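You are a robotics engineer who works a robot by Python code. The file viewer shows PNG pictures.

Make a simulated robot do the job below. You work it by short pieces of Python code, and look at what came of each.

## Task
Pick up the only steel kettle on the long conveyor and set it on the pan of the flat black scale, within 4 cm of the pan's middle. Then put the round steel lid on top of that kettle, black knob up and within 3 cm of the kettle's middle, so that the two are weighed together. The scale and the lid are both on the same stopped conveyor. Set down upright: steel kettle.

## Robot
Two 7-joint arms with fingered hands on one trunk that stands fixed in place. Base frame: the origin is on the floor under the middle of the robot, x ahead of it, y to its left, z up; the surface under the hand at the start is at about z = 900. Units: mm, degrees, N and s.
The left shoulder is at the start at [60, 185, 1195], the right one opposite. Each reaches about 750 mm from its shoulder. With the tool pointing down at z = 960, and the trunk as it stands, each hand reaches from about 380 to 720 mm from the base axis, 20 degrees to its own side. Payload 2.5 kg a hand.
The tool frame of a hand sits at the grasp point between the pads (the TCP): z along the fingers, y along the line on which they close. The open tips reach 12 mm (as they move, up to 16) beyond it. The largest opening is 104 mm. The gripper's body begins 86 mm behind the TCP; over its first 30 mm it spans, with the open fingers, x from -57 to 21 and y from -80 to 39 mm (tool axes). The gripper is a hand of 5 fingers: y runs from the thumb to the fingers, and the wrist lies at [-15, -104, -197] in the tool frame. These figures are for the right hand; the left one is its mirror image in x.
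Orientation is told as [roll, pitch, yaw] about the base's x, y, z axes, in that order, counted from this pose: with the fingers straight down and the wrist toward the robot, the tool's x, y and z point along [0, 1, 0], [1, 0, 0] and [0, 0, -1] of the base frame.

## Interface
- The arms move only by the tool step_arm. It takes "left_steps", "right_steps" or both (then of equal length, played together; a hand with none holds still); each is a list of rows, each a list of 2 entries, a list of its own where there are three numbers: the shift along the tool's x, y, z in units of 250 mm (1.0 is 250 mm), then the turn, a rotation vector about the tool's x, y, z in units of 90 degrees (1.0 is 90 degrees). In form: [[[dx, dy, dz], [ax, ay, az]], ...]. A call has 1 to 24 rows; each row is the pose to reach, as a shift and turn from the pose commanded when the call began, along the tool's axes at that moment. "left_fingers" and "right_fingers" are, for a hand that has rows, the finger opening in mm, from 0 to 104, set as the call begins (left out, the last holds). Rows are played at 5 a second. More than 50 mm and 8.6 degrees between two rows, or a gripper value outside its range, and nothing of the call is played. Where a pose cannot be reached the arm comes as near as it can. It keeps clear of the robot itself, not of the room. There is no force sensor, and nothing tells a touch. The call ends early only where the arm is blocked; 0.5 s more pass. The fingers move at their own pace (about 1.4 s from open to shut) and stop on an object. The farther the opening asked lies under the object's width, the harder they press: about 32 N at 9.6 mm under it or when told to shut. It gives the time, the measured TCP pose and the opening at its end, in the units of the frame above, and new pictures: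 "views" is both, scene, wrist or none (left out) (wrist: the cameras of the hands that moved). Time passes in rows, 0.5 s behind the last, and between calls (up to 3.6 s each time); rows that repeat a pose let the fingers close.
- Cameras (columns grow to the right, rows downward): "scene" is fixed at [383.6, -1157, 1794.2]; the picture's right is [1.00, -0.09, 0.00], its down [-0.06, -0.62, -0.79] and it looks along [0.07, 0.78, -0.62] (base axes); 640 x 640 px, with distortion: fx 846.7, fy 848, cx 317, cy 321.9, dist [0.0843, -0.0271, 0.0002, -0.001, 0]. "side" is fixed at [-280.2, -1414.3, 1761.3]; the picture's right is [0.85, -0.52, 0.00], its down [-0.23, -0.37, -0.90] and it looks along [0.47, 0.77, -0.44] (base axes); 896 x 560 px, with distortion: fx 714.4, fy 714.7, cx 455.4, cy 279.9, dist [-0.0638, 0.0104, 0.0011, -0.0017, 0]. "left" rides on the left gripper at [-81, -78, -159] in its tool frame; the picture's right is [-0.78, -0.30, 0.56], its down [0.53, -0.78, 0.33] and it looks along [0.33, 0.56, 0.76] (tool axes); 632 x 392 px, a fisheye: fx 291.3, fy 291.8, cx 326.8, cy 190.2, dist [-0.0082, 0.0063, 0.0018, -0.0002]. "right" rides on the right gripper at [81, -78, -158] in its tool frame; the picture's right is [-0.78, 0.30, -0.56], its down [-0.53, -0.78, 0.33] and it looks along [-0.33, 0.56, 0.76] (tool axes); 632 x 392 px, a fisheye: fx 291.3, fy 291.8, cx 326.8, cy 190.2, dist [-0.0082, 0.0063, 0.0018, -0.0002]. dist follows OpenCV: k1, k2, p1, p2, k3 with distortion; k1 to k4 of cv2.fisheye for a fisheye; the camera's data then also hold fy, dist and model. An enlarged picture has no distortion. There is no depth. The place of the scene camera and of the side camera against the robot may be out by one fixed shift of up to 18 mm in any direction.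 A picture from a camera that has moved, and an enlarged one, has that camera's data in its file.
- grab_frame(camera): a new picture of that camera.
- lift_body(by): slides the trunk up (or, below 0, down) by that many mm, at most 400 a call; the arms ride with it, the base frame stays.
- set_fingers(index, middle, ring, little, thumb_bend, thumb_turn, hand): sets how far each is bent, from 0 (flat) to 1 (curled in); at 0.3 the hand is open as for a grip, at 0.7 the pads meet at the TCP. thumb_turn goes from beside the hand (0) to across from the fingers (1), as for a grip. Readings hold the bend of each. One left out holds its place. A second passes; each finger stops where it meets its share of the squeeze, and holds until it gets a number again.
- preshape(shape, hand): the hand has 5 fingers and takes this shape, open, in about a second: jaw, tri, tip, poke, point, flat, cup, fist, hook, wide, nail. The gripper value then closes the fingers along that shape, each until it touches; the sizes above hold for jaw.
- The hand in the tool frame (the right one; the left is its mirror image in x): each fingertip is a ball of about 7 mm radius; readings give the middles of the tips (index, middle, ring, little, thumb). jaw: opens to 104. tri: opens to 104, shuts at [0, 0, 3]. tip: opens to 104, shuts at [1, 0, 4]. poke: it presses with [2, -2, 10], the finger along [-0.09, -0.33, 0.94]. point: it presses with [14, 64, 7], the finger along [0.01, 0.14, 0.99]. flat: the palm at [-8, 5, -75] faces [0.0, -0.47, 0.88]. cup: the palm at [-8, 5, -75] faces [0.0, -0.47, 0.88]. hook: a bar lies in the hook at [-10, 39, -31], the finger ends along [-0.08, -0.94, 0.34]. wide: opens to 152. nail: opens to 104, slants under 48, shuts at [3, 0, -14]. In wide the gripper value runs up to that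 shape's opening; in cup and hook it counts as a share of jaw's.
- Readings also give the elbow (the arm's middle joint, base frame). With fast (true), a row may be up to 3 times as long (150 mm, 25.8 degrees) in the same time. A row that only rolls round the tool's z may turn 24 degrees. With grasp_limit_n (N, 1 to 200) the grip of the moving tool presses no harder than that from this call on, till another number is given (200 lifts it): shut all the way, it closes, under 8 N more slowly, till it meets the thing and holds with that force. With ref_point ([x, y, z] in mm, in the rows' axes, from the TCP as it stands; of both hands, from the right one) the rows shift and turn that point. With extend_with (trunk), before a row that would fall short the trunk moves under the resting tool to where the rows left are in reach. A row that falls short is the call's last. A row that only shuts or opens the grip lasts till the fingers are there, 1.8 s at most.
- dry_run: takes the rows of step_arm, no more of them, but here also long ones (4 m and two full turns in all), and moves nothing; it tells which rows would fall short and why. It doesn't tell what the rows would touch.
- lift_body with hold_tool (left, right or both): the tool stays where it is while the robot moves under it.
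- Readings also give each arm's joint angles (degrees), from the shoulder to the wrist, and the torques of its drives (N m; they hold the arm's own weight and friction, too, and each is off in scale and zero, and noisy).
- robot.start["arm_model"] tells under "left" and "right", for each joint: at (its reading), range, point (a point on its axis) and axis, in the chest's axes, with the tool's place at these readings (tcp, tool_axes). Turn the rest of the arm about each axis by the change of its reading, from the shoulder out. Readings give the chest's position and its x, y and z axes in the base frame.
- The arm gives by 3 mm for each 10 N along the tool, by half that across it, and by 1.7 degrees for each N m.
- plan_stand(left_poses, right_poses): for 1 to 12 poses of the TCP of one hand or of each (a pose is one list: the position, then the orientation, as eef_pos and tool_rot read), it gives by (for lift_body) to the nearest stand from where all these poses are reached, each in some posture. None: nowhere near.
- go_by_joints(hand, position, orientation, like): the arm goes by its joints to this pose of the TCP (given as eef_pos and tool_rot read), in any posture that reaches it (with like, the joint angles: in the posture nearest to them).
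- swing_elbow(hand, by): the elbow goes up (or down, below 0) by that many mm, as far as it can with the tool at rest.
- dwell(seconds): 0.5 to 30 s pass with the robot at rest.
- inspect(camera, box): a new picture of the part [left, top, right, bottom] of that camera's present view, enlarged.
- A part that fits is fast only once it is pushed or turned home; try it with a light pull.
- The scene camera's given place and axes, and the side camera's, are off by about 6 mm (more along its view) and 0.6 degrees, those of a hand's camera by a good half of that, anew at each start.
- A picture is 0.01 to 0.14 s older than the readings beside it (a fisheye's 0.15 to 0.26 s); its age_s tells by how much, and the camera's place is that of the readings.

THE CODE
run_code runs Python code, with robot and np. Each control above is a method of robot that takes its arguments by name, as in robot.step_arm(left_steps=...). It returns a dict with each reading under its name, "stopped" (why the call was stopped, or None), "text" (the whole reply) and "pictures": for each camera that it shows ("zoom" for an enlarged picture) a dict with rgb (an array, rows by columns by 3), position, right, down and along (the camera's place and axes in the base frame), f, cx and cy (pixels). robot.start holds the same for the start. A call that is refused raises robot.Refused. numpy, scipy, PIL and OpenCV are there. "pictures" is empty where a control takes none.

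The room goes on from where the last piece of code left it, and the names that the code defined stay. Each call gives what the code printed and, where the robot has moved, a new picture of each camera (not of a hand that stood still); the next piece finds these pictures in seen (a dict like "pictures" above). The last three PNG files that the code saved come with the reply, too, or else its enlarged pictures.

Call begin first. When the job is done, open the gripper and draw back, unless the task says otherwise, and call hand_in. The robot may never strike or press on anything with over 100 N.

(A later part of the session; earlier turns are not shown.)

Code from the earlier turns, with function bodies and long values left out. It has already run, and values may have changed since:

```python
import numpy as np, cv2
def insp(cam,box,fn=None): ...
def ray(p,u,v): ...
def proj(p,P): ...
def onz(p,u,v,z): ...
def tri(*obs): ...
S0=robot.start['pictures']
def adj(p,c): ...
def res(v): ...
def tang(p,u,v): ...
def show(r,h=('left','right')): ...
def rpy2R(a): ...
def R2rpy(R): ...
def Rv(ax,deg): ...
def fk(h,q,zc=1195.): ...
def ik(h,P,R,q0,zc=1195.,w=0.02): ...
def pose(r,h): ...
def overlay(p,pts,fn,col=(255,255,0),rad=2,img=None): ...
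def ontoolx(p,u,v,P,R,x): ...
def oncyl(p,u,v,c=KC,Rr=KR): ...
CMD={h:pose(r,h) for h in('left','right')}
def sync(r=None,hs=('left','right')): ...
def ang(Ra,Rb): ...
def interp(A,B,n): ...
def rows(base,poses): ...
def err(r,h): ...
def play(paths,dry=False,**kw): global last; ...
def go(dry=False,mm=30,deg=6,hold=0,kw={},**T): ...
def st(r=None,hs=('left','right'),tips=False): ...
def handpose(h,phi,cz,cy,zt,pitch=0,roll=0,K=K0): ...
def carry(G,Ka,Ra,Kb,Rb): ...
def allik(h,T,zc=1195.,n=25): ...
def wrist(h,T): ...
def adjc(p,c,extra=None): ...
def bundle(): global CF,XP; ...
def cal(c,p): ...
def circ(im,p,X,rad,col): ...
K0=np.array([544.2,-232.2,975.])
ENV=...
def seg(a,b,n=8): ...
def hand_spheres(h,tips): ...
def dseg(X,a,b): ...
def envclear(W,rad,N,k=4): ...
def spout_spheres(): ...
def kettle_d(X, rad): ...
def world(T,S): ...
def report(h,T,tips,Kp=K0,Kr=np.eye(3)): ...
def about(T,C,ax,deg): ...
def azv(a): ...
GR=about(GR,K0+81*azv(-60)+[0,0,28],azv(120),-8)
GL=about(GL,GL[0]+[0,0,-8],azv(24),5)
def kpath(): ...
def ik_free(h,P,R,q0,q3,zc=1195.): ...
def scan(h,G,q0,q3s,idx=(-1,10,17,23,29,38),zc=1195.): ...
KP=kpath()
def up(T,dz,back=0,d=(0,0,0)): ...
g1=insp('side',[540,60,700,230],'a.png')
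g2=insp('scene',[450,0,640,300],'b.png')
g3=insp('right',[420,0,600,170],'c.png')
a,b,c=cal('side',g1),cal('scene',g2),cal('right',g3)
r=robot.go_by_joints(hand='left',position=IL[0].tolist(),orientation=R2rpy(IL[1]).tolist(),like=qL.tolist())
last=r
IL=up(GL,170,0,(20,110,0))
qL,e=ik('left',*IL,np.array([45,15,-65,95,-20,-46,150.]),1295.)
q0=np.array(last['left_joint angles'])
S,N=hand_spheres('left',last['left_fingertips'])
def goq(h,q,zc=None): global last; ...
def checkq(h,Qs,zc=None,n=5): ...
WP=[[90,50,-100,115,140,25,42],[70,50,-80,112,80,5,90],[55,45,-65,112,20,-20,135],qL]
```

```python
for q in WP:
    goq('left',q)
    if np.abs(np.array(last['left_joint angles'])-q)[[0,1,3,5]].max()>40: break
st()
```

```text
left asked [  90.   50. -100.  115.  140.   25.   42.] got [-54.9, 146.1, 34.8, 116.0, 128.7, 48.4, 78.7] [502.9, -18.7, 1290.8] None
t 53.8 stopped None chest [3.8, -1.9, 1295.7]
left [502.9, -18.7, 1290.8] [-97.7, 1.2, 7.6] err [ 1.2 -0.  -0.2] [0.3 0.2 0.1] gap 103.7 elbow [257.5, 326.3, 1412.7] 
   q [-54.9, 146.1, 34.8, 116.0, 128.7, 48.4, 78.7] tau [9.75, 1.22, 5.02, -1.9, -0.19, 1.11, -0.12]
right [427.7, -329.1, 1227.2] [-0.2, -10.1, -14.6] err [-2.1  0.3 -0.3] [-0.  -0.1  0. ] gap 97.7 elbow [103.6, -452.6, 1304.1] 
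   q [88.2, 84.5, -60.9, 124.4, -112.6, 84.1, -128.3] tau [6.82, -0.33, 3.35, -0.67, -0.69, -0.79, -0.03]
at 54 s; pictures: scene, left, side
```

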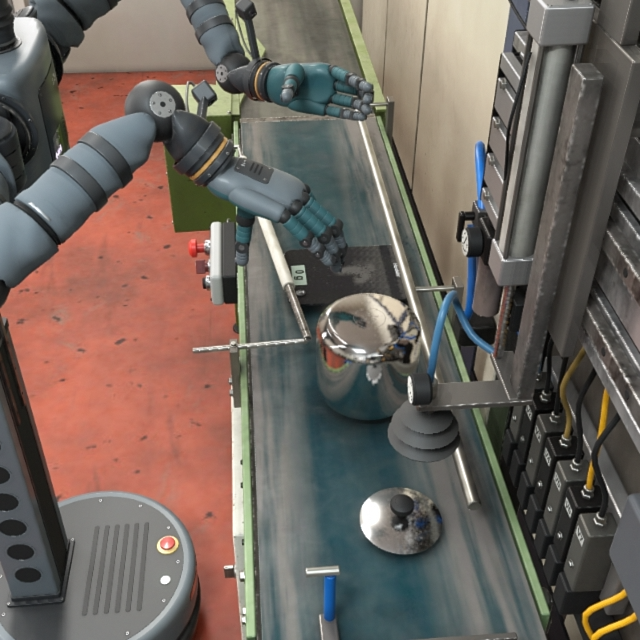

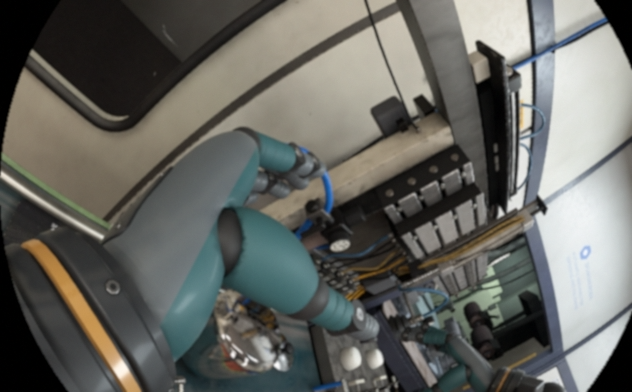

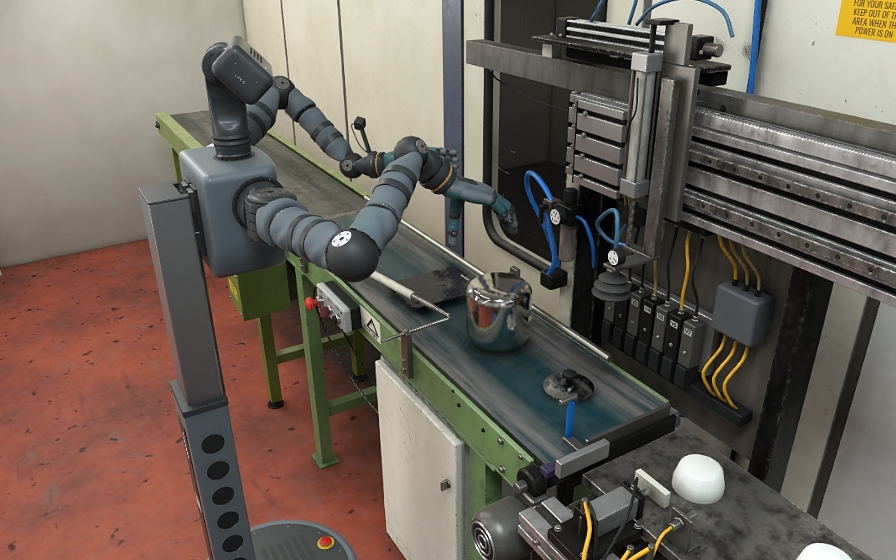

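```python
print(last['text']); print(last.keys())
print(robot.go_by_joints.__doc__); print(robot.swing_elbow.__doc__)
P,R,pts=fk('left',last['left_joint angles'],1295.7); print(P,R2rpy(R),pts.round())
```

```text
time_s: 53.8
left_eef_pos: [502.9, -18.7, 1290.8]
left_tool_rot: [-97.7, 1.2, 7.6]
left_finger_gap: 103.7
left_shape: jaw
left_bend: [0.3, 0.3, 0.3, 0.3, 0.3, 0.97]
left_fingertips: [[-6.5, 57.6, 2.8], [11.0, 58.8, 4.1], [27.8, 59.2, -0.1], [42.5, 56.7, -18.8], [0.1, -59.8, 1.3]]
left_joint angles: [-54.9, 146.1, 34.8, 116.0, 128.7, 48.4, 78.7]
left_joint torques: [9.75, 1.22, 5.02, -1.9, -0.19, 1.11, -0.12]
left_elbow: [257.5, 326.3, 1412.7]
right_eef_pos: [427.7, -329.1, 1227.2]
right_tool_rot: [-0.2, -10.1, -14.6]
right_finger_gap: 97.7
right_shape: jaw
right_bend: [0.31, 0.3, 0.3, 0.3, 0.34, 0.97]
right_fingertips: [[6.2, 56.3, 3.1], [-11.1, 58.4, 3.8], [-26.0, 59.9, 0.2], [-43.0, 56.8, -18.8], [-0.6, -60.2, 1.1]]
right_joint angles: [88.2, 84.5, -60.9, 124.4, -112.6, 84.1, -128.3]
right_joint torques: [6.82, -0.33, 3.35, -0.67, -0.69, -0.79, -0.03]
right_elbow: [103.6, -452.6, 1304.1]
trunk travel left (down, up): [-850.0, 0.0]
chest position: [3.8, -1.9, 1295.7]
chest axes: [[1.0, 0.0, -0.0032], [0.0, 1.0, 0.001], [0.0032, -0.001, 1.0]]
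dict_keys(['stopped', 'text', 'time_s', 'left_eef_pos', 'left_tool_rot', 'left_finger_gap', 'left_shape', 'left_bend', 'left_fingertips', 'left_joint angles', 'left_joint torques', 'left_elbow', 'right_eef_pos', 'right_tool_rot', 'right_finger_gap', 'right_shape', 'right_bend', 'right_fingertips', 'right_joint angles', 'right_joint torques', 'right_elbow', 'trunk travel left (down, up)', 'chest position', 'chest axes', 'pictures'])
None
None
[ 498.91956562  -16.6553008  1293.15714617] [-97.75166194   1.11875041   7.50195057] [[  61.  125. 1296.]
 [  61.  185. 1296.]
 [ 116.  231. 1334.]
 [ 259.  326. 1415.]
 [ 307.  278. 1366.]
 [ 369.  161. 1254.]
 [ 408.  123. 1259.]]
at 54 s; pictures: none, as the robot has not moved
```

```python
q,e=ik_free('left',*CMD['left'],np.array([125,34,-145,116,129,48,79.]),-138,1295.7); print(q.round(),fk('left',q,1295.7)[2][3].round())
checkq('left',[q],n=7)
goq('left',q); st(hs=['left'])
```

```text
[ 120.   38. -138.  115.  129.   44.   74.] [ 261.  341. 1392.]
[(498, -16, 1293), (538, 207, 1362), (505, 363, 1361), (507, 373, 1303), (541, 247, 1281), (534, 78, 1298), (501, -18, 1291)] elbow [ 261.  341. 1392.] (153.5, 'tube', 'tip2')
left asked [ 120.   38. -138.  115.  129.   44.   74.] got [115.6, 41.5, -132.7, 115.6, 128.5, 40.8, 69.3] [502.7, -19.2, 1290.7] None
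t 62.3 stopped None chest [4.6, -1.6, 1296.3]
left [502.7, -19.2, 1290.7] [-98.2, 0.9, 7.3] err [ 1.  -0.5 -0.3] [-0.1 -0.1 -0.2] gap 103.7 elbow [254.1, 351.0, 1376.7] 
   q [115.6, 41.5, -132.7, 115.6, 128.5, 40.8, 69.3] tau [9.2, -1.4, 5.88, -1.41, -0.4, 0.95, -0.03]
at 62 s; pictures: scene, side
```

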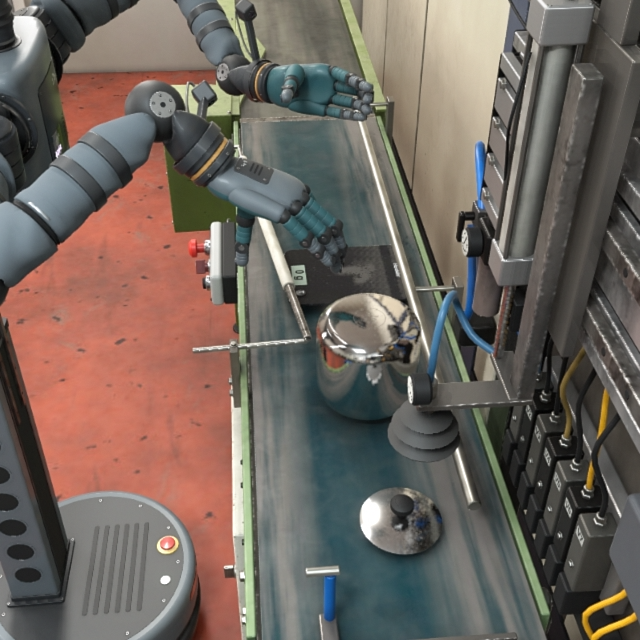

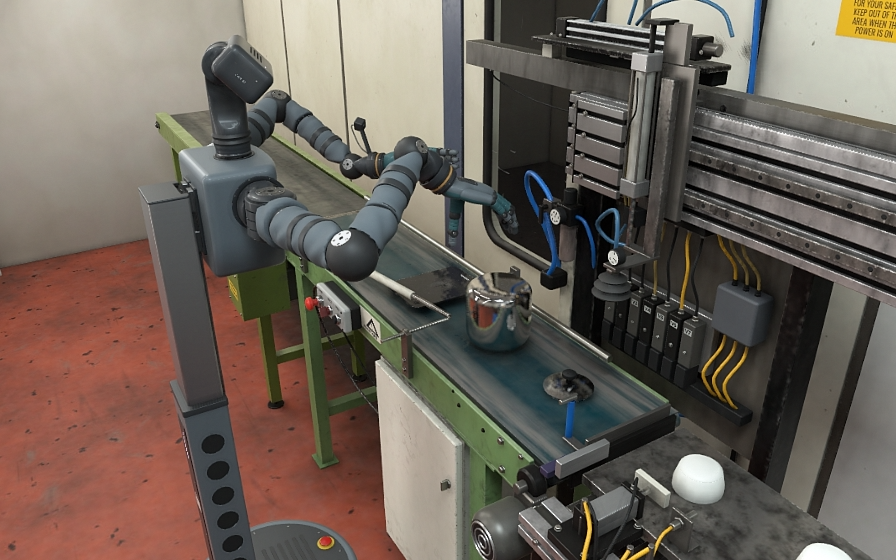

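```python
last=robot.swing_elbow(hand='left',by=-130); st(hs=['left'])
def jpath(h,Qs,zc=None,step=6):
    zc=zc or last['chest position'][2]; q0=np.array(last[h+'_joint angles']); out=[]
    off=CMD[h][0]-fk(h,q0,zc)[0]
    for q1 in Qs:
        q1=np.array(q1,float); n=int(np.ceil(np.abs(q1-q0).max()/step))
        for s in np.arange(1,n+1)/n:
            P,R,_=fk(h,q0+(q1-q0)*s,zc); out.append((P+off,R))
        q0=q1
    return out
q=np.array(last['left_joint angles'])
W2=[np.r_[q[:4],90,22,80],np.r_[q[:4],10,22,135]]
checkq('left',W2)
pth=jpath('left',W2); print(len(pth),play({'left':pth},dry=True))
```

```text
t 66.0 stopped None chest [4.6, -1.4, 1296.4]
left [501.5, -18.7, 1290.8] [-98.0, 1.2, 7.2] err [-0.2 -0.  -0.2] [ 0.   0.2 -0.3] gap 103.7 elbow [242.0, 382.4, 1251.4] 
   q [75.4, 50.9, -82.5, 115.8, 153.7, 19.6, 21.0] tau [9.22, 0.03, 6.25, 0.7, -0.5, 0.36, -0.02]
[(498, -17, 1291), (489, -17, 1310), (476, -19, 1327), (458, -23, 1340), (437, -28, 1347)] elbow [ 241.  383. 1252.] (157.2, 'tube', 'tip2')
[(437, -28, 1347), (409, -38, 1343), (383, -47, 1329), (363, -55, 1306), (350, -59, 1278)] elbow [ 241.  383. 1252.] (205.2, 'tube', 'tip3')
25 every row is in reach
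left fingertips at the last pose, as now bent (base frame): [[394.0, -92.0, 1308.0], [402.0, -94.0, 1293.0], [412.0, -93.0, 1279.0], [425.0, -76.0, 1267.0], [308.0, -35.0, 1252.0]]
at 66 s; pictures: scene, side
```

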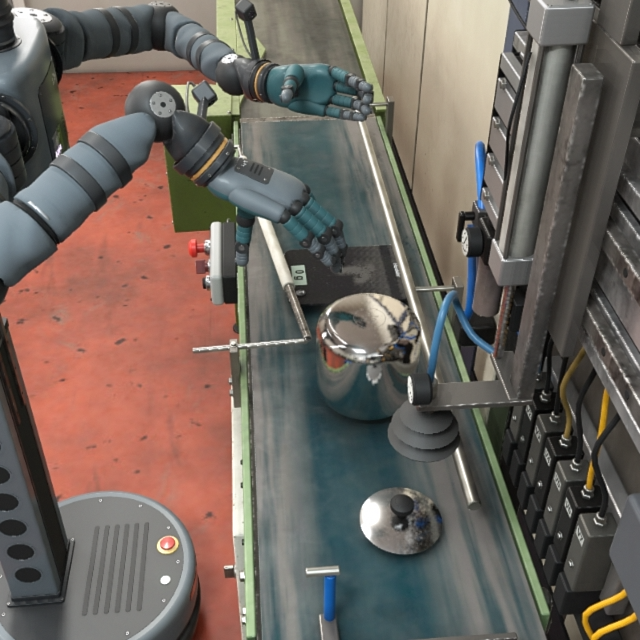

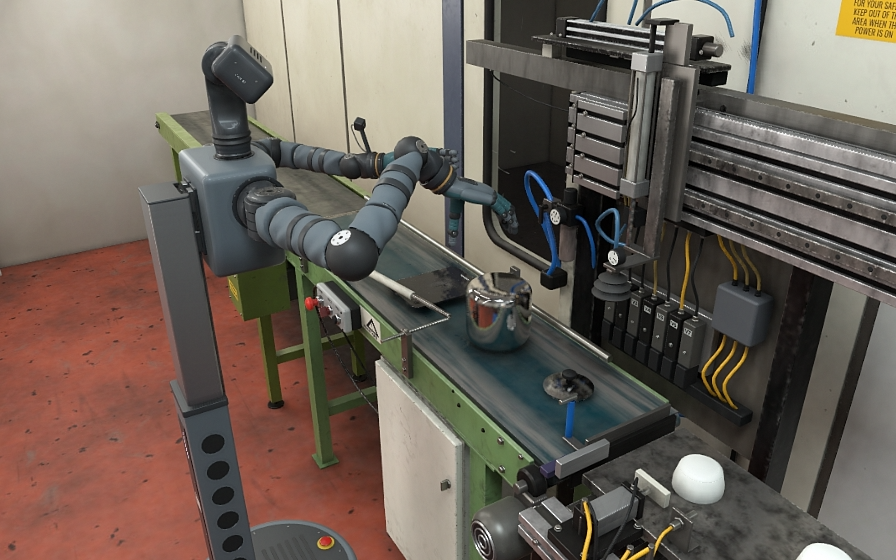

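```python
play({'left':pth}); st(hs=['left'])
q=np.array(last['left_joint angles'])
W3=[np.r_[q[:4],q[4],-25,q[6]]]
checkq('left',W3)
if abs(q[4])<50:
    play({'left':jpath('left',W3,step=5)}); st(hs=['left'])
```

```text
t 74.3 stopped None chest [4.4, -1.8, 1296.2]
left [353.0, -61.1, 1277.9] [-79.7, -25.7, -32.8] err [-0.7  0.4  0.3] [ 0.2  0.  -0.2] gap 103.7 elbow [223.2, 336.4, 1139.1] 
   q [41.7, 36.5, -38.7, 115.4, 121.3, -36.2, 12.2] tau [8.56, 1.29, 4.6, 2.25, 0.4, 0.66, -0.07]
[(351, -59, 1278), (359, -59, 1285), (367, -58, 1292), (376, -57, 1298), (384, -55, 1305)] elbow [ 222.  336. 1139.] (233.7, 'tube', 'dist3')
at 74 s; pictures: scene, left, side
```

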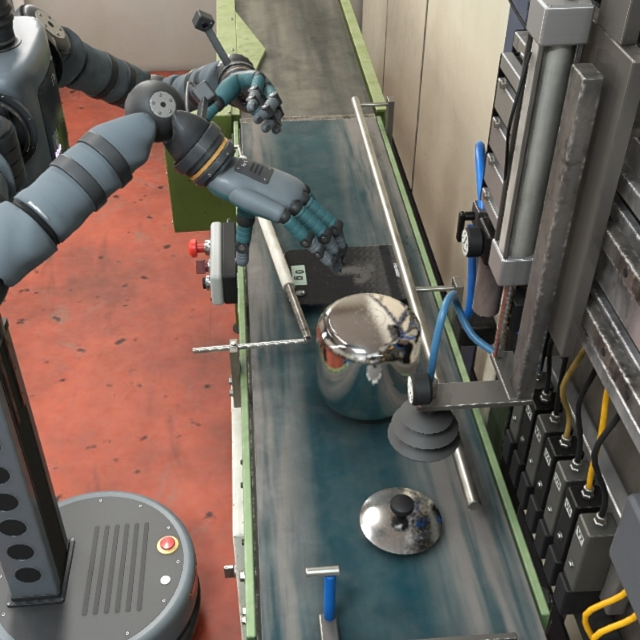

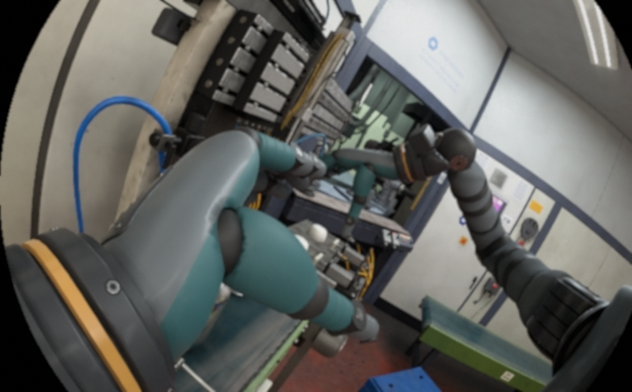

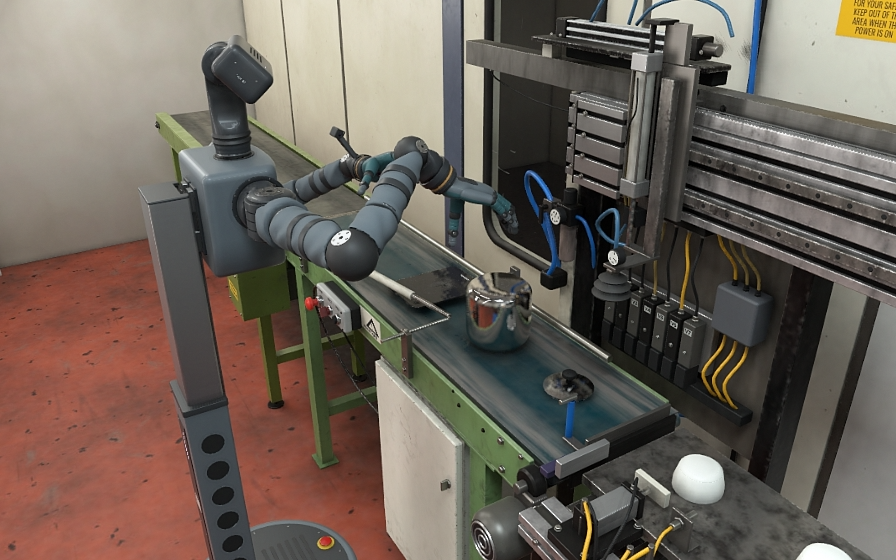

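```python
q=np.array(last['left_joint angles'])
W3=[np.r_[45,36,-42,113,115,-55,20],np.r_[48,34,-50,112,55,-55,85],np.r_[49,30,-58,112,0,-50,148]]
checkq('left',W3)
pth=jpath('left',W3,step=5); print(len(pth),play({'left':pth},dry=True))
```

```text
[(351, -59, 1278), (341, -61, 1262), (332, -61, 1247), (323, -60, 1231), (315, -56, 1214)] elbow [ 231.  333. 1147.] (234.9, 'white', 'palm')
[(315, -56, 1214), (345, -63, 1181), (380, -64, 1154), (419, -59, 1136), (459, -50, 1128)] elbow [ 242.  324. 1150.] (136.4, 'white', 'tip3')
[(459, -50, 1128), (490, -46, 1134), (517, -41, 1148), (537, -37, 1171), (548, -35, 1199)] elbow [ 251.  306. 1145.] (134.8, 'tube', 'tip0')
30 every row is in reach
left fingertips at the last pose, as now bent (base frame): [[604.0, -13.0, 1197.0], [602.0, -12.0, 1180.0], [599.0, -8.0, 1163.0], [585.0, 8.0, 1151.0], [501.0, -67.0, 1206.0]]
at 77 s; pictures: scene, side
```

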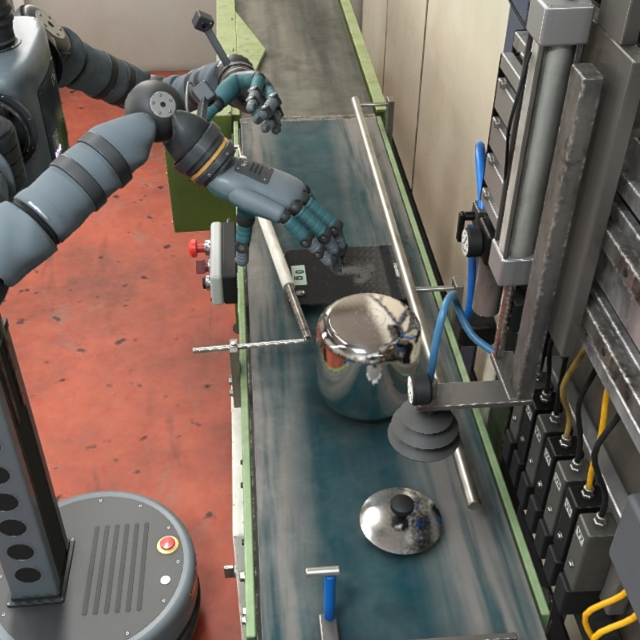

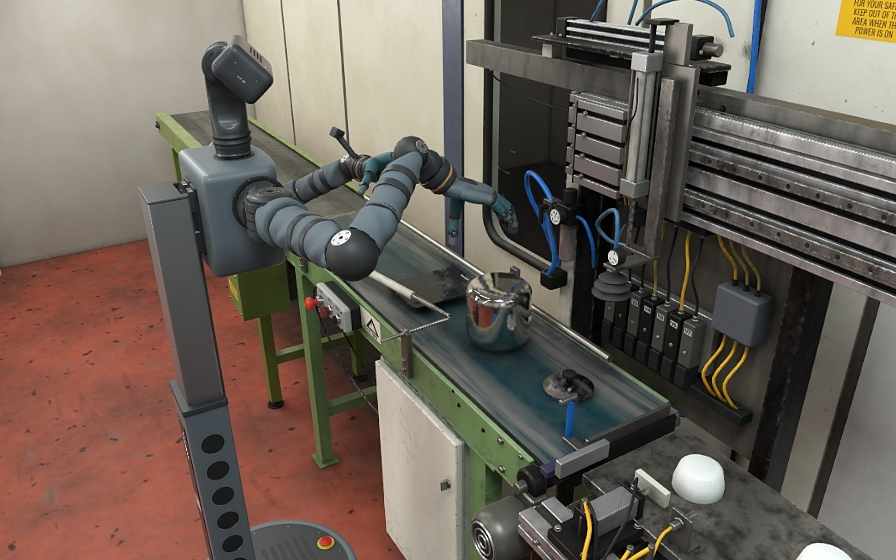

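```python
play({'left':pth}); st(hs=['left'])
IR=up(GR,190,0,(-60,-70,0))
pr=interp(CMD['right'],IR,20); S,N=hand_spheres('right',last['right_fingertips'])
print(min(envclear(world(T,S),S[:,3],N,1)[0] for T in pr), min(kettle_d(world(T,S)-K0,S[:,3])[0].min() for T in pr))
t=play({'right':pr},dry=True); print(t)
if t.startswith('every'):
    play({'right':pr}); st()
```

```text
t 85.6 stopped None chest [3.2, -1.9, 1294.9]
left [550.2, -37.6, 1199.4] [-84.0, 7.3, 28.9] err [-0.9 -0.2  0.5] [ 0.2 -0.1  0.1] gap 103.7 elbow [230.0, 282.1, 1110.8] 
   q [40.2, 24.0, -46.7, 112.5, 1.9, -50.7, 134.5] tau [9.09, -0.59, 4.71, 3.65, -0.7, 0.76, -0.03]
(135.2, 'reg', 'tip1') 132.69548352176363
every row is in reach
right fingertips at the last pose, as now bent (base frame): [[510.0, -358.0, 1213.0], [514.0, -357.0, 1197.0], [515.0, -360.0, 1181.0], [503.0, -372.0, 1162.0], [418.0, -287.0, 1201.0]]
t 91.5 stopped None chest [3.2, -1.3, 1294.0]
left [550.3, -37.6, 1199.3] [-84.1, 7.3, 29.0] err [-0.8 -0.2  0.4] [ 0.1 -0.1  0.2] gap 103.7 elbow [233.7, 283.8, 1110.6] 
   q [40.9, 24.3, -47.4, 112.4, 1.8, -50.8, 135.3] tau [9.19, -0.78, 4.44, 3.5, -0.64, 0.83, -0.07]
right [464.5, -324.2, 1204.2] [97.5, -3.2, -38.1] err [-1.   0.9  0.9] [-0.1 -0.2  0.1] gap 97.7 elbow [84.7, -268.5, 1037.4] 
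   q [2.6, 15.1, 43.1, 110.7, -93.1, 55.0, -143.8] tau [6.47, 6.87, 0.77, 3.51, 0.61, -0.81, 0.01]
at 92 s; pictures: scene, right, left, side
```

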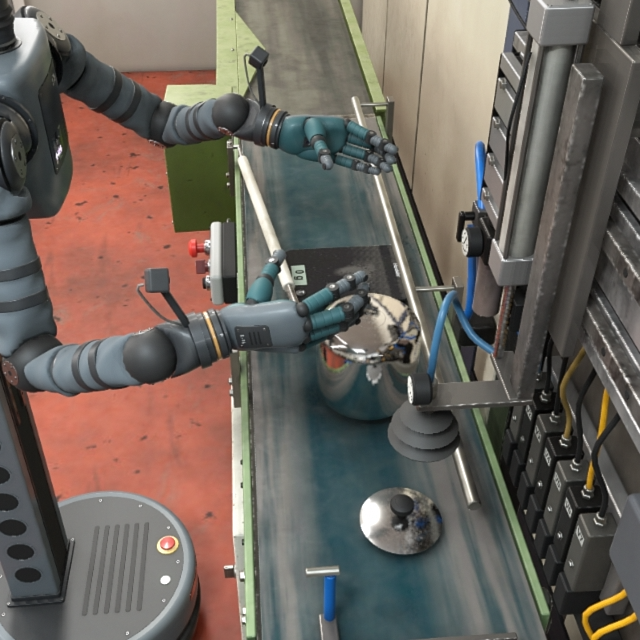

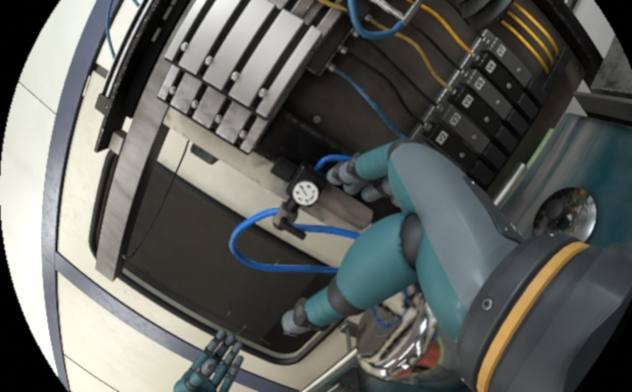

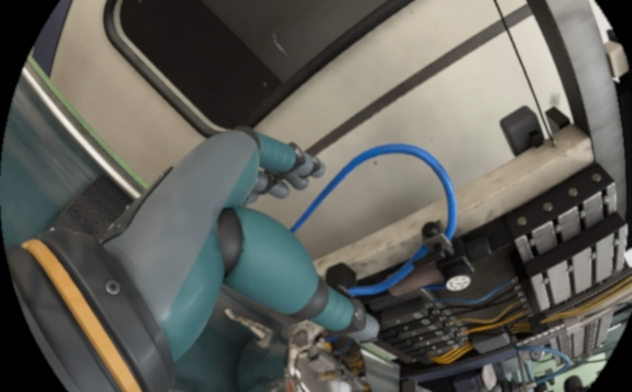

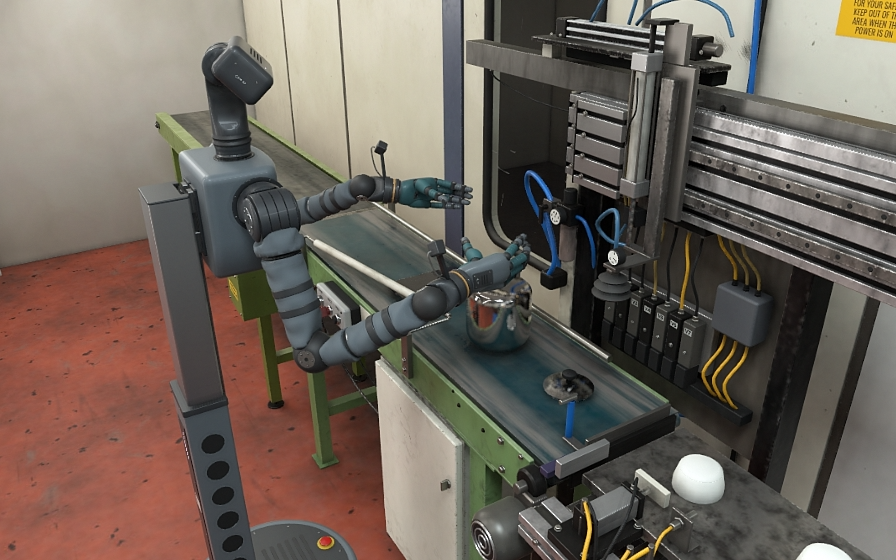

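```python
last=robot.set_fingers(index=.2,middle=.2,ring=.2,little=.2,thumb_bend=.3,thumb_turn=.5,hand='right')
DZ=np.array([0,0,105.])
go(left=up(GL,150),right=up(GR,150),kw=dict(left_fingers=60)); go(left=up(GL,105),right=up(GR,105),hold=2); st(tips=True)
def hp(KPs,dz=np.zeros(3)): return {h:[(lambda T:(T[0]+dz,T[1]))(carry(G,K0,np.eye(3),*k)) for k in KPs] for h,G in(('left',GL),('right',GR))}
print(play(hp(KP[:35],DZ),dry=True))
```

```text
t 98.1 stopped None chest [3.7, -2.8, 1296.3]
left [514.5, -166.3, 1123.1] [-84.8, 9.1, 24.8] err [ 0.7 -2.4 -0.9] [ 0.1  0.2 -0. ] gap 59.8 elbow [215.7, 186.9, 1072.1] 
   q [32.2, 3.9, -56.7, 97.1, -20.9, -44.8, 142.4] tau [8.88, -4.03, 3.06, 4.64, -0.53, 0.67, -0.11]
   bend [0.47, 0.47, 0.47, 0.47, 0.48, 0.99] tips [[-6.1, 36.7, 4.0], [11.6, 37.9, 4.3], [26.7, 38.5, -0.1], [42.3, 40.1, -12.1], [-0.1, -37.7, 2.7]]
right [524.5, -254.1, 1119.6] [97.4, -3.2, -38.1] err [-1.   1.   1.3] [-0.1 -0.2  0.1] gap 127.1 elbow [87.2, -249.7, 1033.8] 
   q [1.7, 12.3, 22.5, 97.4, -84.3, 35.3, -166.0] tau [6.61, 5.11, 1.07, 4.58, 0.49, -0.15, -0.07]
   bend [0.22, 0.2, 0.2, 0.21, 0.34, 0.49] tips [[6.5, 69.7, -2.9], [-11.2, 75.6, 0.6], [-29.5, 74.1, -5.1], [-45.8, 62.7, -22.8], [70.9, -56.8, -20.5]]
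every row is in reach
left fingertips at the last pose, as now bent (base frame): [[496.0, -214.0, 1096.0], [480.0, -218.0, 1098.0], [464.0, -219.0, 1103.0], [447.0, -211.0, 1108.0], [510.0, -239.0, 1166.0]]
right fingertips at the last pose, as now bent (base frame): [[544.0, -354.0, 1074.0], [528.0, -361.0, 1065.0], [511.0, -367.0, 1068.0], [493.0, -379.0, 1086.0], [578.0, -279.0, 1190.0]]
at 98 s; pictures: scene, right, left, side
```

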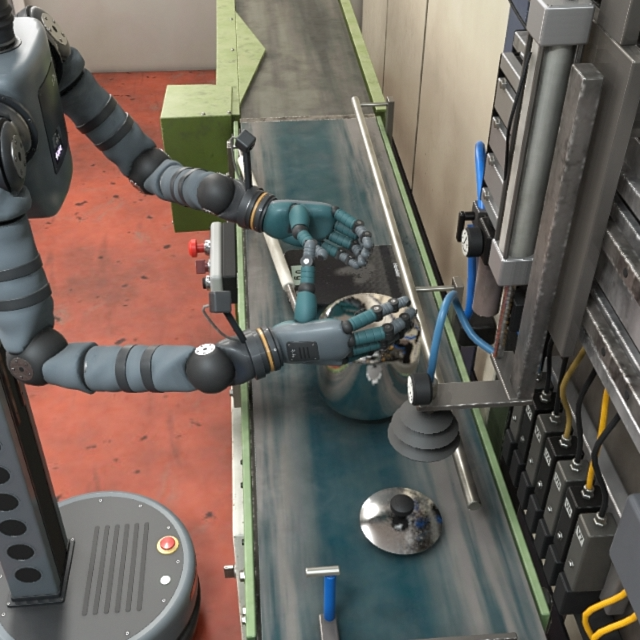

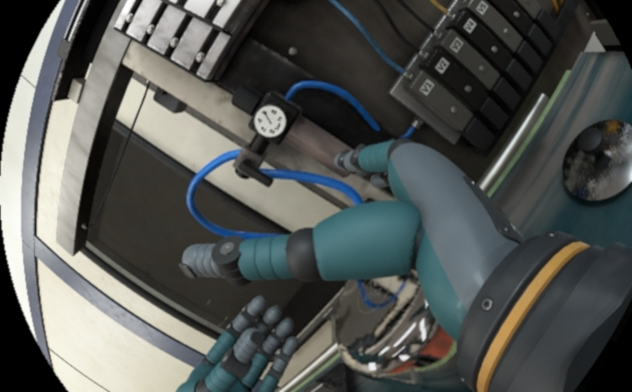

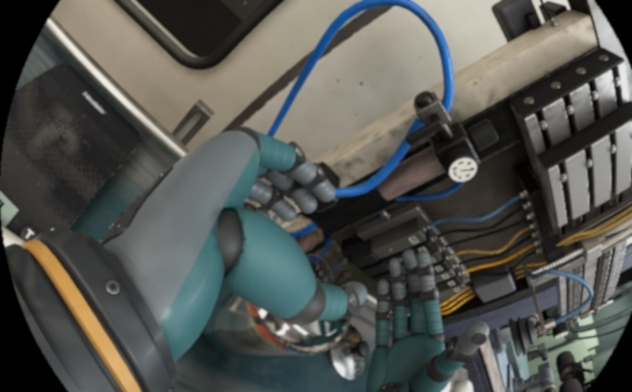

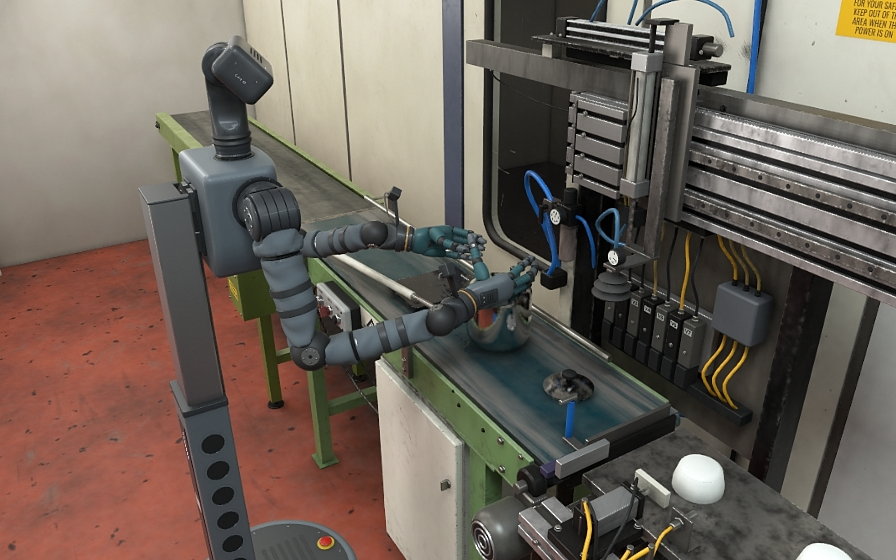

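```python
def brief(tag=''):
    r=last; o=[]
    for h in('left','right'):
        e=err(r,h); o.append('%s e%s r%s q%s el%s'%(h[0],e[0].tolist(),e[1].tolist(),np.round(r[h+'_joint angles']).astype(int).tolist(),np.round(r[h+'_elbow']).astype(int).tolist()))
    print(tag,r['time_s'],r['chest position'][2],'\n    '.join(o))
brief('start')
for a,b in[(0,11),(11,15),(15,19),(19,23),(23,27),(27,31),(31,35)]:
    play(hp(KP[a:b],DZ)); brief(b)
```

```text
start 98.1 1296.3 l e[0.7, -2.4, -0.9] r[0.1, 0.2, -0.0] q[32, 4, -57, 97, -21, -45, 142] el[216, 187, 1072]
    r e[-1.0, 1.0, 1.3] r[-0.1, -0.2, 0.1] q[2, 12, 22, 97, -84, 35, -166] el[87, -250, 1034]
11 100.9 1296.8 l e[0.1, 0.4, 2.0] r[0.1, 0.2, -0.0] q[36, -4, -67, 98, -27, -58, 149] el[222, 144, 1084]
    r e[-0.9, 0.6, 1.1] r[0.1, -0.1, -0.1] q[-5, 19, 33, 102, -77, 42, -162] el[56, -285, 1044]
15 102.8 1296.6 l e[-1.0, 0.2, -0.9] r[0.1, 0.1, -0.2] q[45, -7, -66, 99, -9, -71, 152] el[250, 136, 1112]
    r e[-2.2, -0.6, 1.1] r[0.4, -0.4, -0.2] q[-9, 36, 29, 108, -95, 41, -128] el[47, -350, 1081]
19 104.6 1295.1 l e[-1.1, 0.7, -0.6] r[0.2, -0.2, -0.0] q[53, -9, -62, 96, 8, -80, 157] el[279, 126, 1143]
    r e[-0.9, 0.9, 1.0] r[0.1, -0.1, -0.2] q[-4, 51, 24, 108, -102, 51, -106] el[66, -400, 1129]
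23 105.9 1294.9 l e[0.8, 1.1, -0.9] r[0.1, -0.0, -0.0] q[60, -9, -58, 90, 26, -83, 163] el[293, 125, 1172]
    r e[-0.7, 0.2, 0.0] r[0.1, -0.1, -0.3] q[10, 64, 10, 102, -99, 63, -96] el[99, -429, 1182]
27 107.8 1294.3 l e[0.5, 0.3, 0.1] r[-0.2, -0.0, -0.2] q[67, -9, -57, 80, 43, -83, 167] el[307, 125, 1200]
    r e[-0.3, -0.2, 1.9] r[0.1, -0.3, -0.1] q[37, 63, -11, 91, -100, 81, -95] el[150, -425, 1205]
31 109.0 1294.6 l e[-0.0, 0.3, 1.3] r[0.3, -0.0, 0.1] q[72, -10, -57, 68, 59, -82, 168] el[312, 124, 1223]
    r e[-1.7, 0.3, -0.5] r[0.3, -0.2, -0.0] q[56, 54, -24, 75, -105, 98, -97] el[205, -400, 1223]
35 110.3 1295.7 l e[-0.3, 0.4, -0.1] r[0.1, -0.1, -0.1] q[76, -11, -58, 53, 75, -80, 165] el[314, 114, 1243]
    r e[0.1, -0.4, 0.5] r[0.3, -0.2, 0.0] q[71, 44, -35, 54, -112, 108, -104] el[256, -366, 1247]
at 110 s; pictures: scene, right, left, side
```

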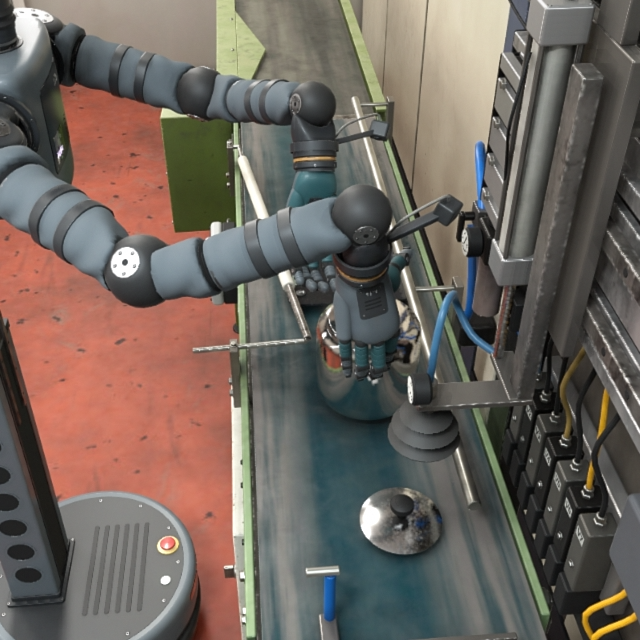

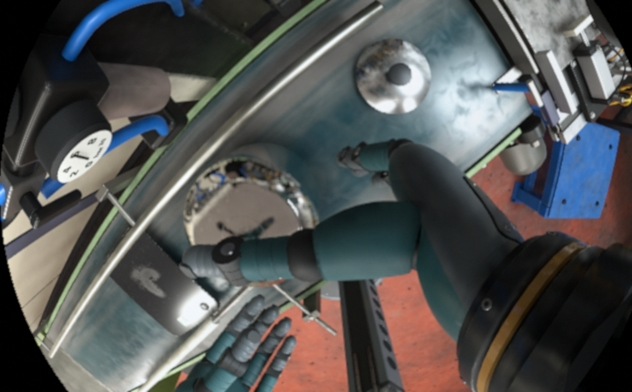

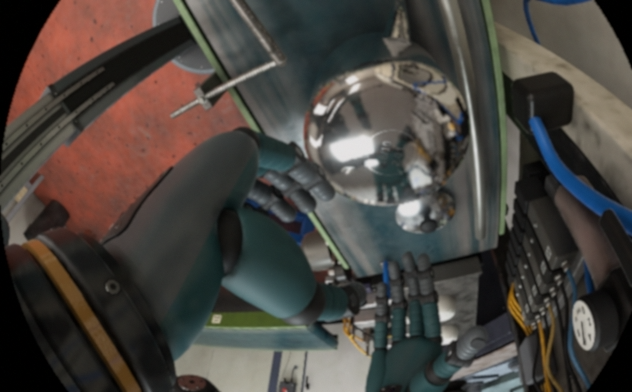

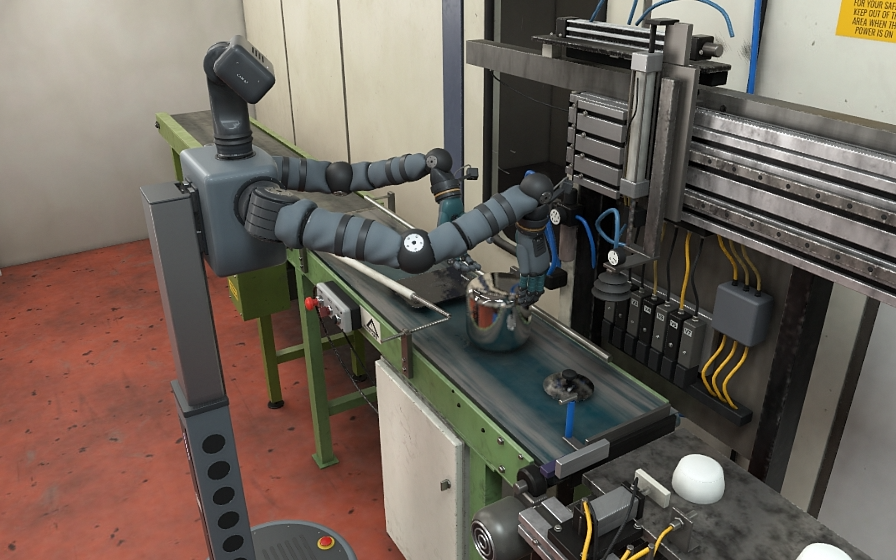

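```python
back=(KP[:34][::-1])+[(K0,np.eye(3))]
play(hp(back,DZ)); brief('back')
last=robot.set_fingers(index=.1,middle=.1,ring=.1,little=.1,hand='right')
PL=(GL[0]+16*azv(114),GL[1]); PR=(GR[0]+8*azv(-75),GR[1])
go(left=up(PL,105),right=up(PR,105),hold=2)
report('left',PL,last['left_fingertips']); report('right',PR,last['right_fingertips'])
c0=last['chest position'][2]
last=robot.lift_body(by=-60)
for h in CMD: CMD[h]=(CMD[h][0]+[0,0,-60],CMD[h][1])
st(tips=True)
```

```text
back 118.9 1294.1 l e[-0.5, -0.2, 1.4] r[0.2, -0.2, 0.1] q[42, 10, -68, 98, -22, -49, 157] el[245, 213, 1102]
    r e[0.1, 1.3, -0.1] r[0.1, 0.2, -0.0] q[0, 16, 18, 98, -80, 30, -166] el[77, -266, 1038]
left [ 507. -149. 1019.] [-85.   9.  25.] wrist [ 332.  -13. 1038.] env [(14.3, 'rodA', 'palm'), (33.6, 'white', 'palm'), (63.5, 'cross', 'thumb'), (64.1, 'belt', 'dist3')]
   body {'prox0': 54.0, 'dist0': 22.4, 'tip0': 13.0, 'palm': 84.7, 'prox1': 58.0, 'dist1': 23.8, 'tip1': 13.6, 'prox2': 59.7, 'dist2': 27.7, 'tip2': 18.3, 'prox3': 65.7, 'dist3': 38.5, 'tip3': 30.6, 'thenar': 56.1, 'thumb': 20.5, 'tip4': 13.8, 'flange': 134.6, 'cam': 180.0} spout 31.9 tip1
   tips az,z [(91, 1019), (92, 1001), (94, 987), (97, 972), (137, 1025)]
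right [ 528. -263. 1013.] [ 97.  -3. -38.] wrist [ 328. -352.  968.] env [(27.6, 'belt', 'flange'), (36.1, 'far', 'tip2'), (77.1, 'reg', 'tip0'), (78.3, 'blk', 'tip1')]
   body {'prox0': 24.7, 'dist0': 19.4, 'tip0': 21.1, 'palm': 22.2, 'prox1': 17.0, 'dist1': 17.0, 'tip1': 24.3, 'prox2': 21.3, 'dist2': 18.5, 'tip2': 21.1, 'prox3': 24.3, 'dist3': 16.7, 'tip3': 15.7, 'thenar': 18.3, 'thumb': 18.6, 'tip4': 29.5, 'flange': 75.1, 'cam': 129.4} spout 130.9 tip2
   tips az,z [(-67, 1026), (-60, 1007), (-63, 985), (-74, 965), (-167, 1079)]
t 121.8 stopped None chest [3.1, -0.6, 1234.0]
left [506.3, -149.3, 1064.8] [-84.9, 8.6, 24.7] err [-1.  -0.1  0.8] [ 0.2 -0.3 -0.1] gap 59.8 elbow [241.2, 223.4, 1036.8] 
   q [40.7, 12.2, -67.5, 101.2, -21.3, -49.3, 156.4] tau [8.25, -1.97, 4.11, 3.6, -0.87, 0.63, -0.01]
   bend [0.47, 0.47, 0.47, 0.47, 0.48, 0.99] tips [[-6.1, 36.7, 4.0], [11.6, 37.9, 4.3], [26.7, 38.5, -0.1], [42.3, 40.1, -12.1], [-0.1, -37.7, 2.7]]
right [525.4, -262.3, 1060.0] [97.8, -3.1, -38.3] err [-2.2  0.5  1.7] [ 0.2 -0.3 -0.1] gap 138.4 elbow [82.6, -271.5, 980.9] 
   q [0.6, 17.3, 19.0, 96.2, -77.6, 30.9, -168.2] tau [6.71, 4.52, 1.55, 3.98, 0.49, -0.03, -0.2]
   bend [0.11, 0.1, 0.1, 0.1, 0.32, 0.51] tips [[10.1, 84.7, -13.4], [-10.6, 91.8, -6.3], [-31.1, 85.3, -13.4], [-49.0, 69.9, -29.5], [71.6, -54.8, -21.4]]
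at 122 s; pictures: scene, right, left, side
```

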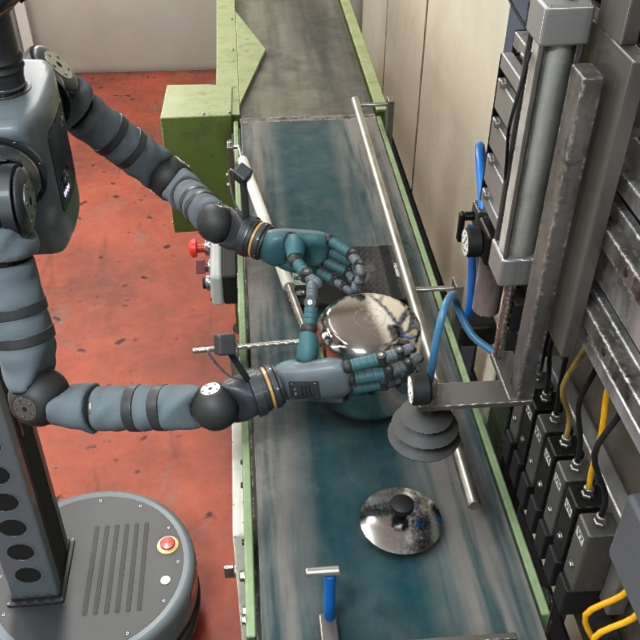

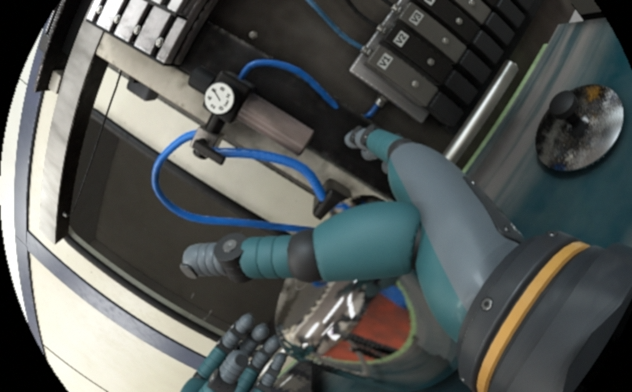

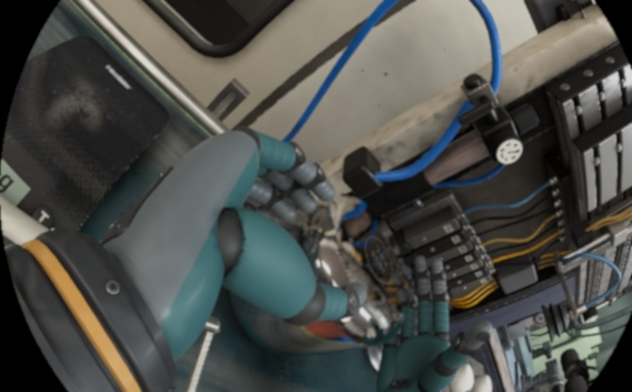

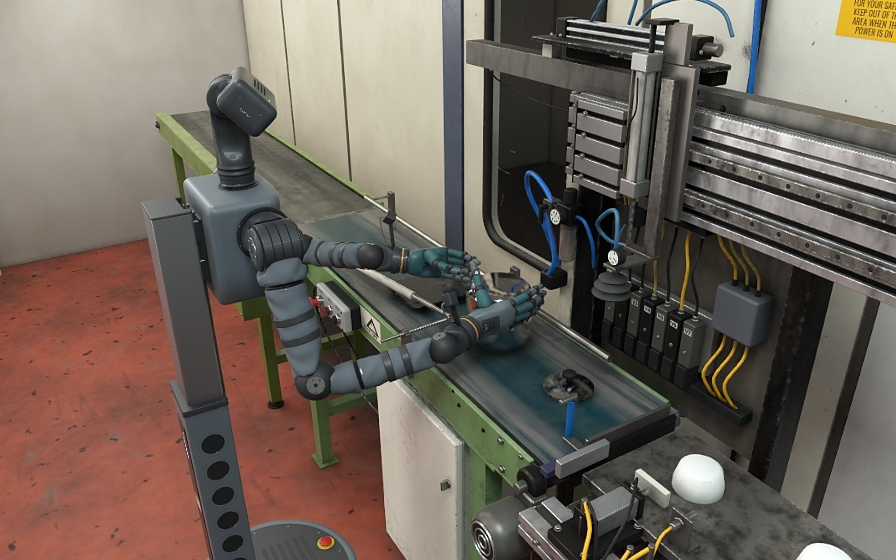

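```python
sc,sd=cal('scene',S0['scene']),cal('side',S0['side'])
print('red button',tri((sc,195,248),(sd,311,303)),'box corner',tri((sc,236,252),(sd,358,309)))
last=robot.lift_body(by=-30)
for h in CMD: CMD[h]=(CMD[h][0]+[0,0,-30],CMD[h][1])
brief()
go(left=PL,right=PR,mm=4,hold=2); st(tips=True)
insp('scene',[240,215,440,425],'a.png'); insp('side',[390,235,560,365],'b.png'); insp('left',[180,150,430,390],'c.png')
```

```text
red button (array([271.5, 272.1, 850.1]), [0.2, 0.2]) box corner (array([358.1, 173.8, 875. ]), [22.5, 22.5])
 122.9 1204.8 l e[-1.5, -0.9, 1.3] r[0.2, -0.1, -0.0] q[41, 12, -68, 101, -21, -49, 157] el[239, 226, 1007]
    r e[-0.2, 1.3, 0.9] r[0.2, -0.3, -0.1] q[1, 17, 19, 96, -77, 31, -168] el[84, -269, 950]
t 124.7 stopped None chest [3.4, -0.3, 1205.2]
left [508.2, -149.6, 1017.0] [-84.8, 8.8, 24.8] err [ 0.9 -0.4 -2. ] [ 0.2 -0.1 -0. ] gap 59.8 elbow [233.2, 224.8, 999.2] 
   q [38.6, 12.0, -67.5, 98.9, -24.4, -46.6, 158.0] tau [8.1, -3.06, 4.19, 3.87, -0.83, 0.57, -0.03]
   bend [0.47, 0.47, 0.47, 0.47, 0.48, 0.99] tips [[-6.1, 36.7, 4.0], [11.6, 37.9, 4.3], [26.7, 38.5, -0.1], [42.3, 40.1, -12.1], [-0.1, -37.7, 2.7]]
right [525.9, -260.8, 1014.6] [97.8, -3.0, -38.3] err [-1.7  2.   1.3] [ 0.3 -0.2 -0.1] gap 138.4 elbow [84.7, -260.5, 946.3] 
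   q [1.4, 14.5, 20.8, 93.1, -76.1, 33.8, -173.1] tau [7.16, 5.11, 1.02, 4.43, 0.5, 0.0, -0.14]
   bend [0.11, 0.1, 0.1, 0.09, 0.32, 0.51] tips [[10.1, 84.7, -13.4], [-10.6, 91.8, -6.3], [-31.1, 85.3, -13.4], [-49.5, 70.7, -30.5], [71.6, -54.8, -21.4]]
at 125 s; pictures: scene, right, left, side, a.png, b.png, c.png
```

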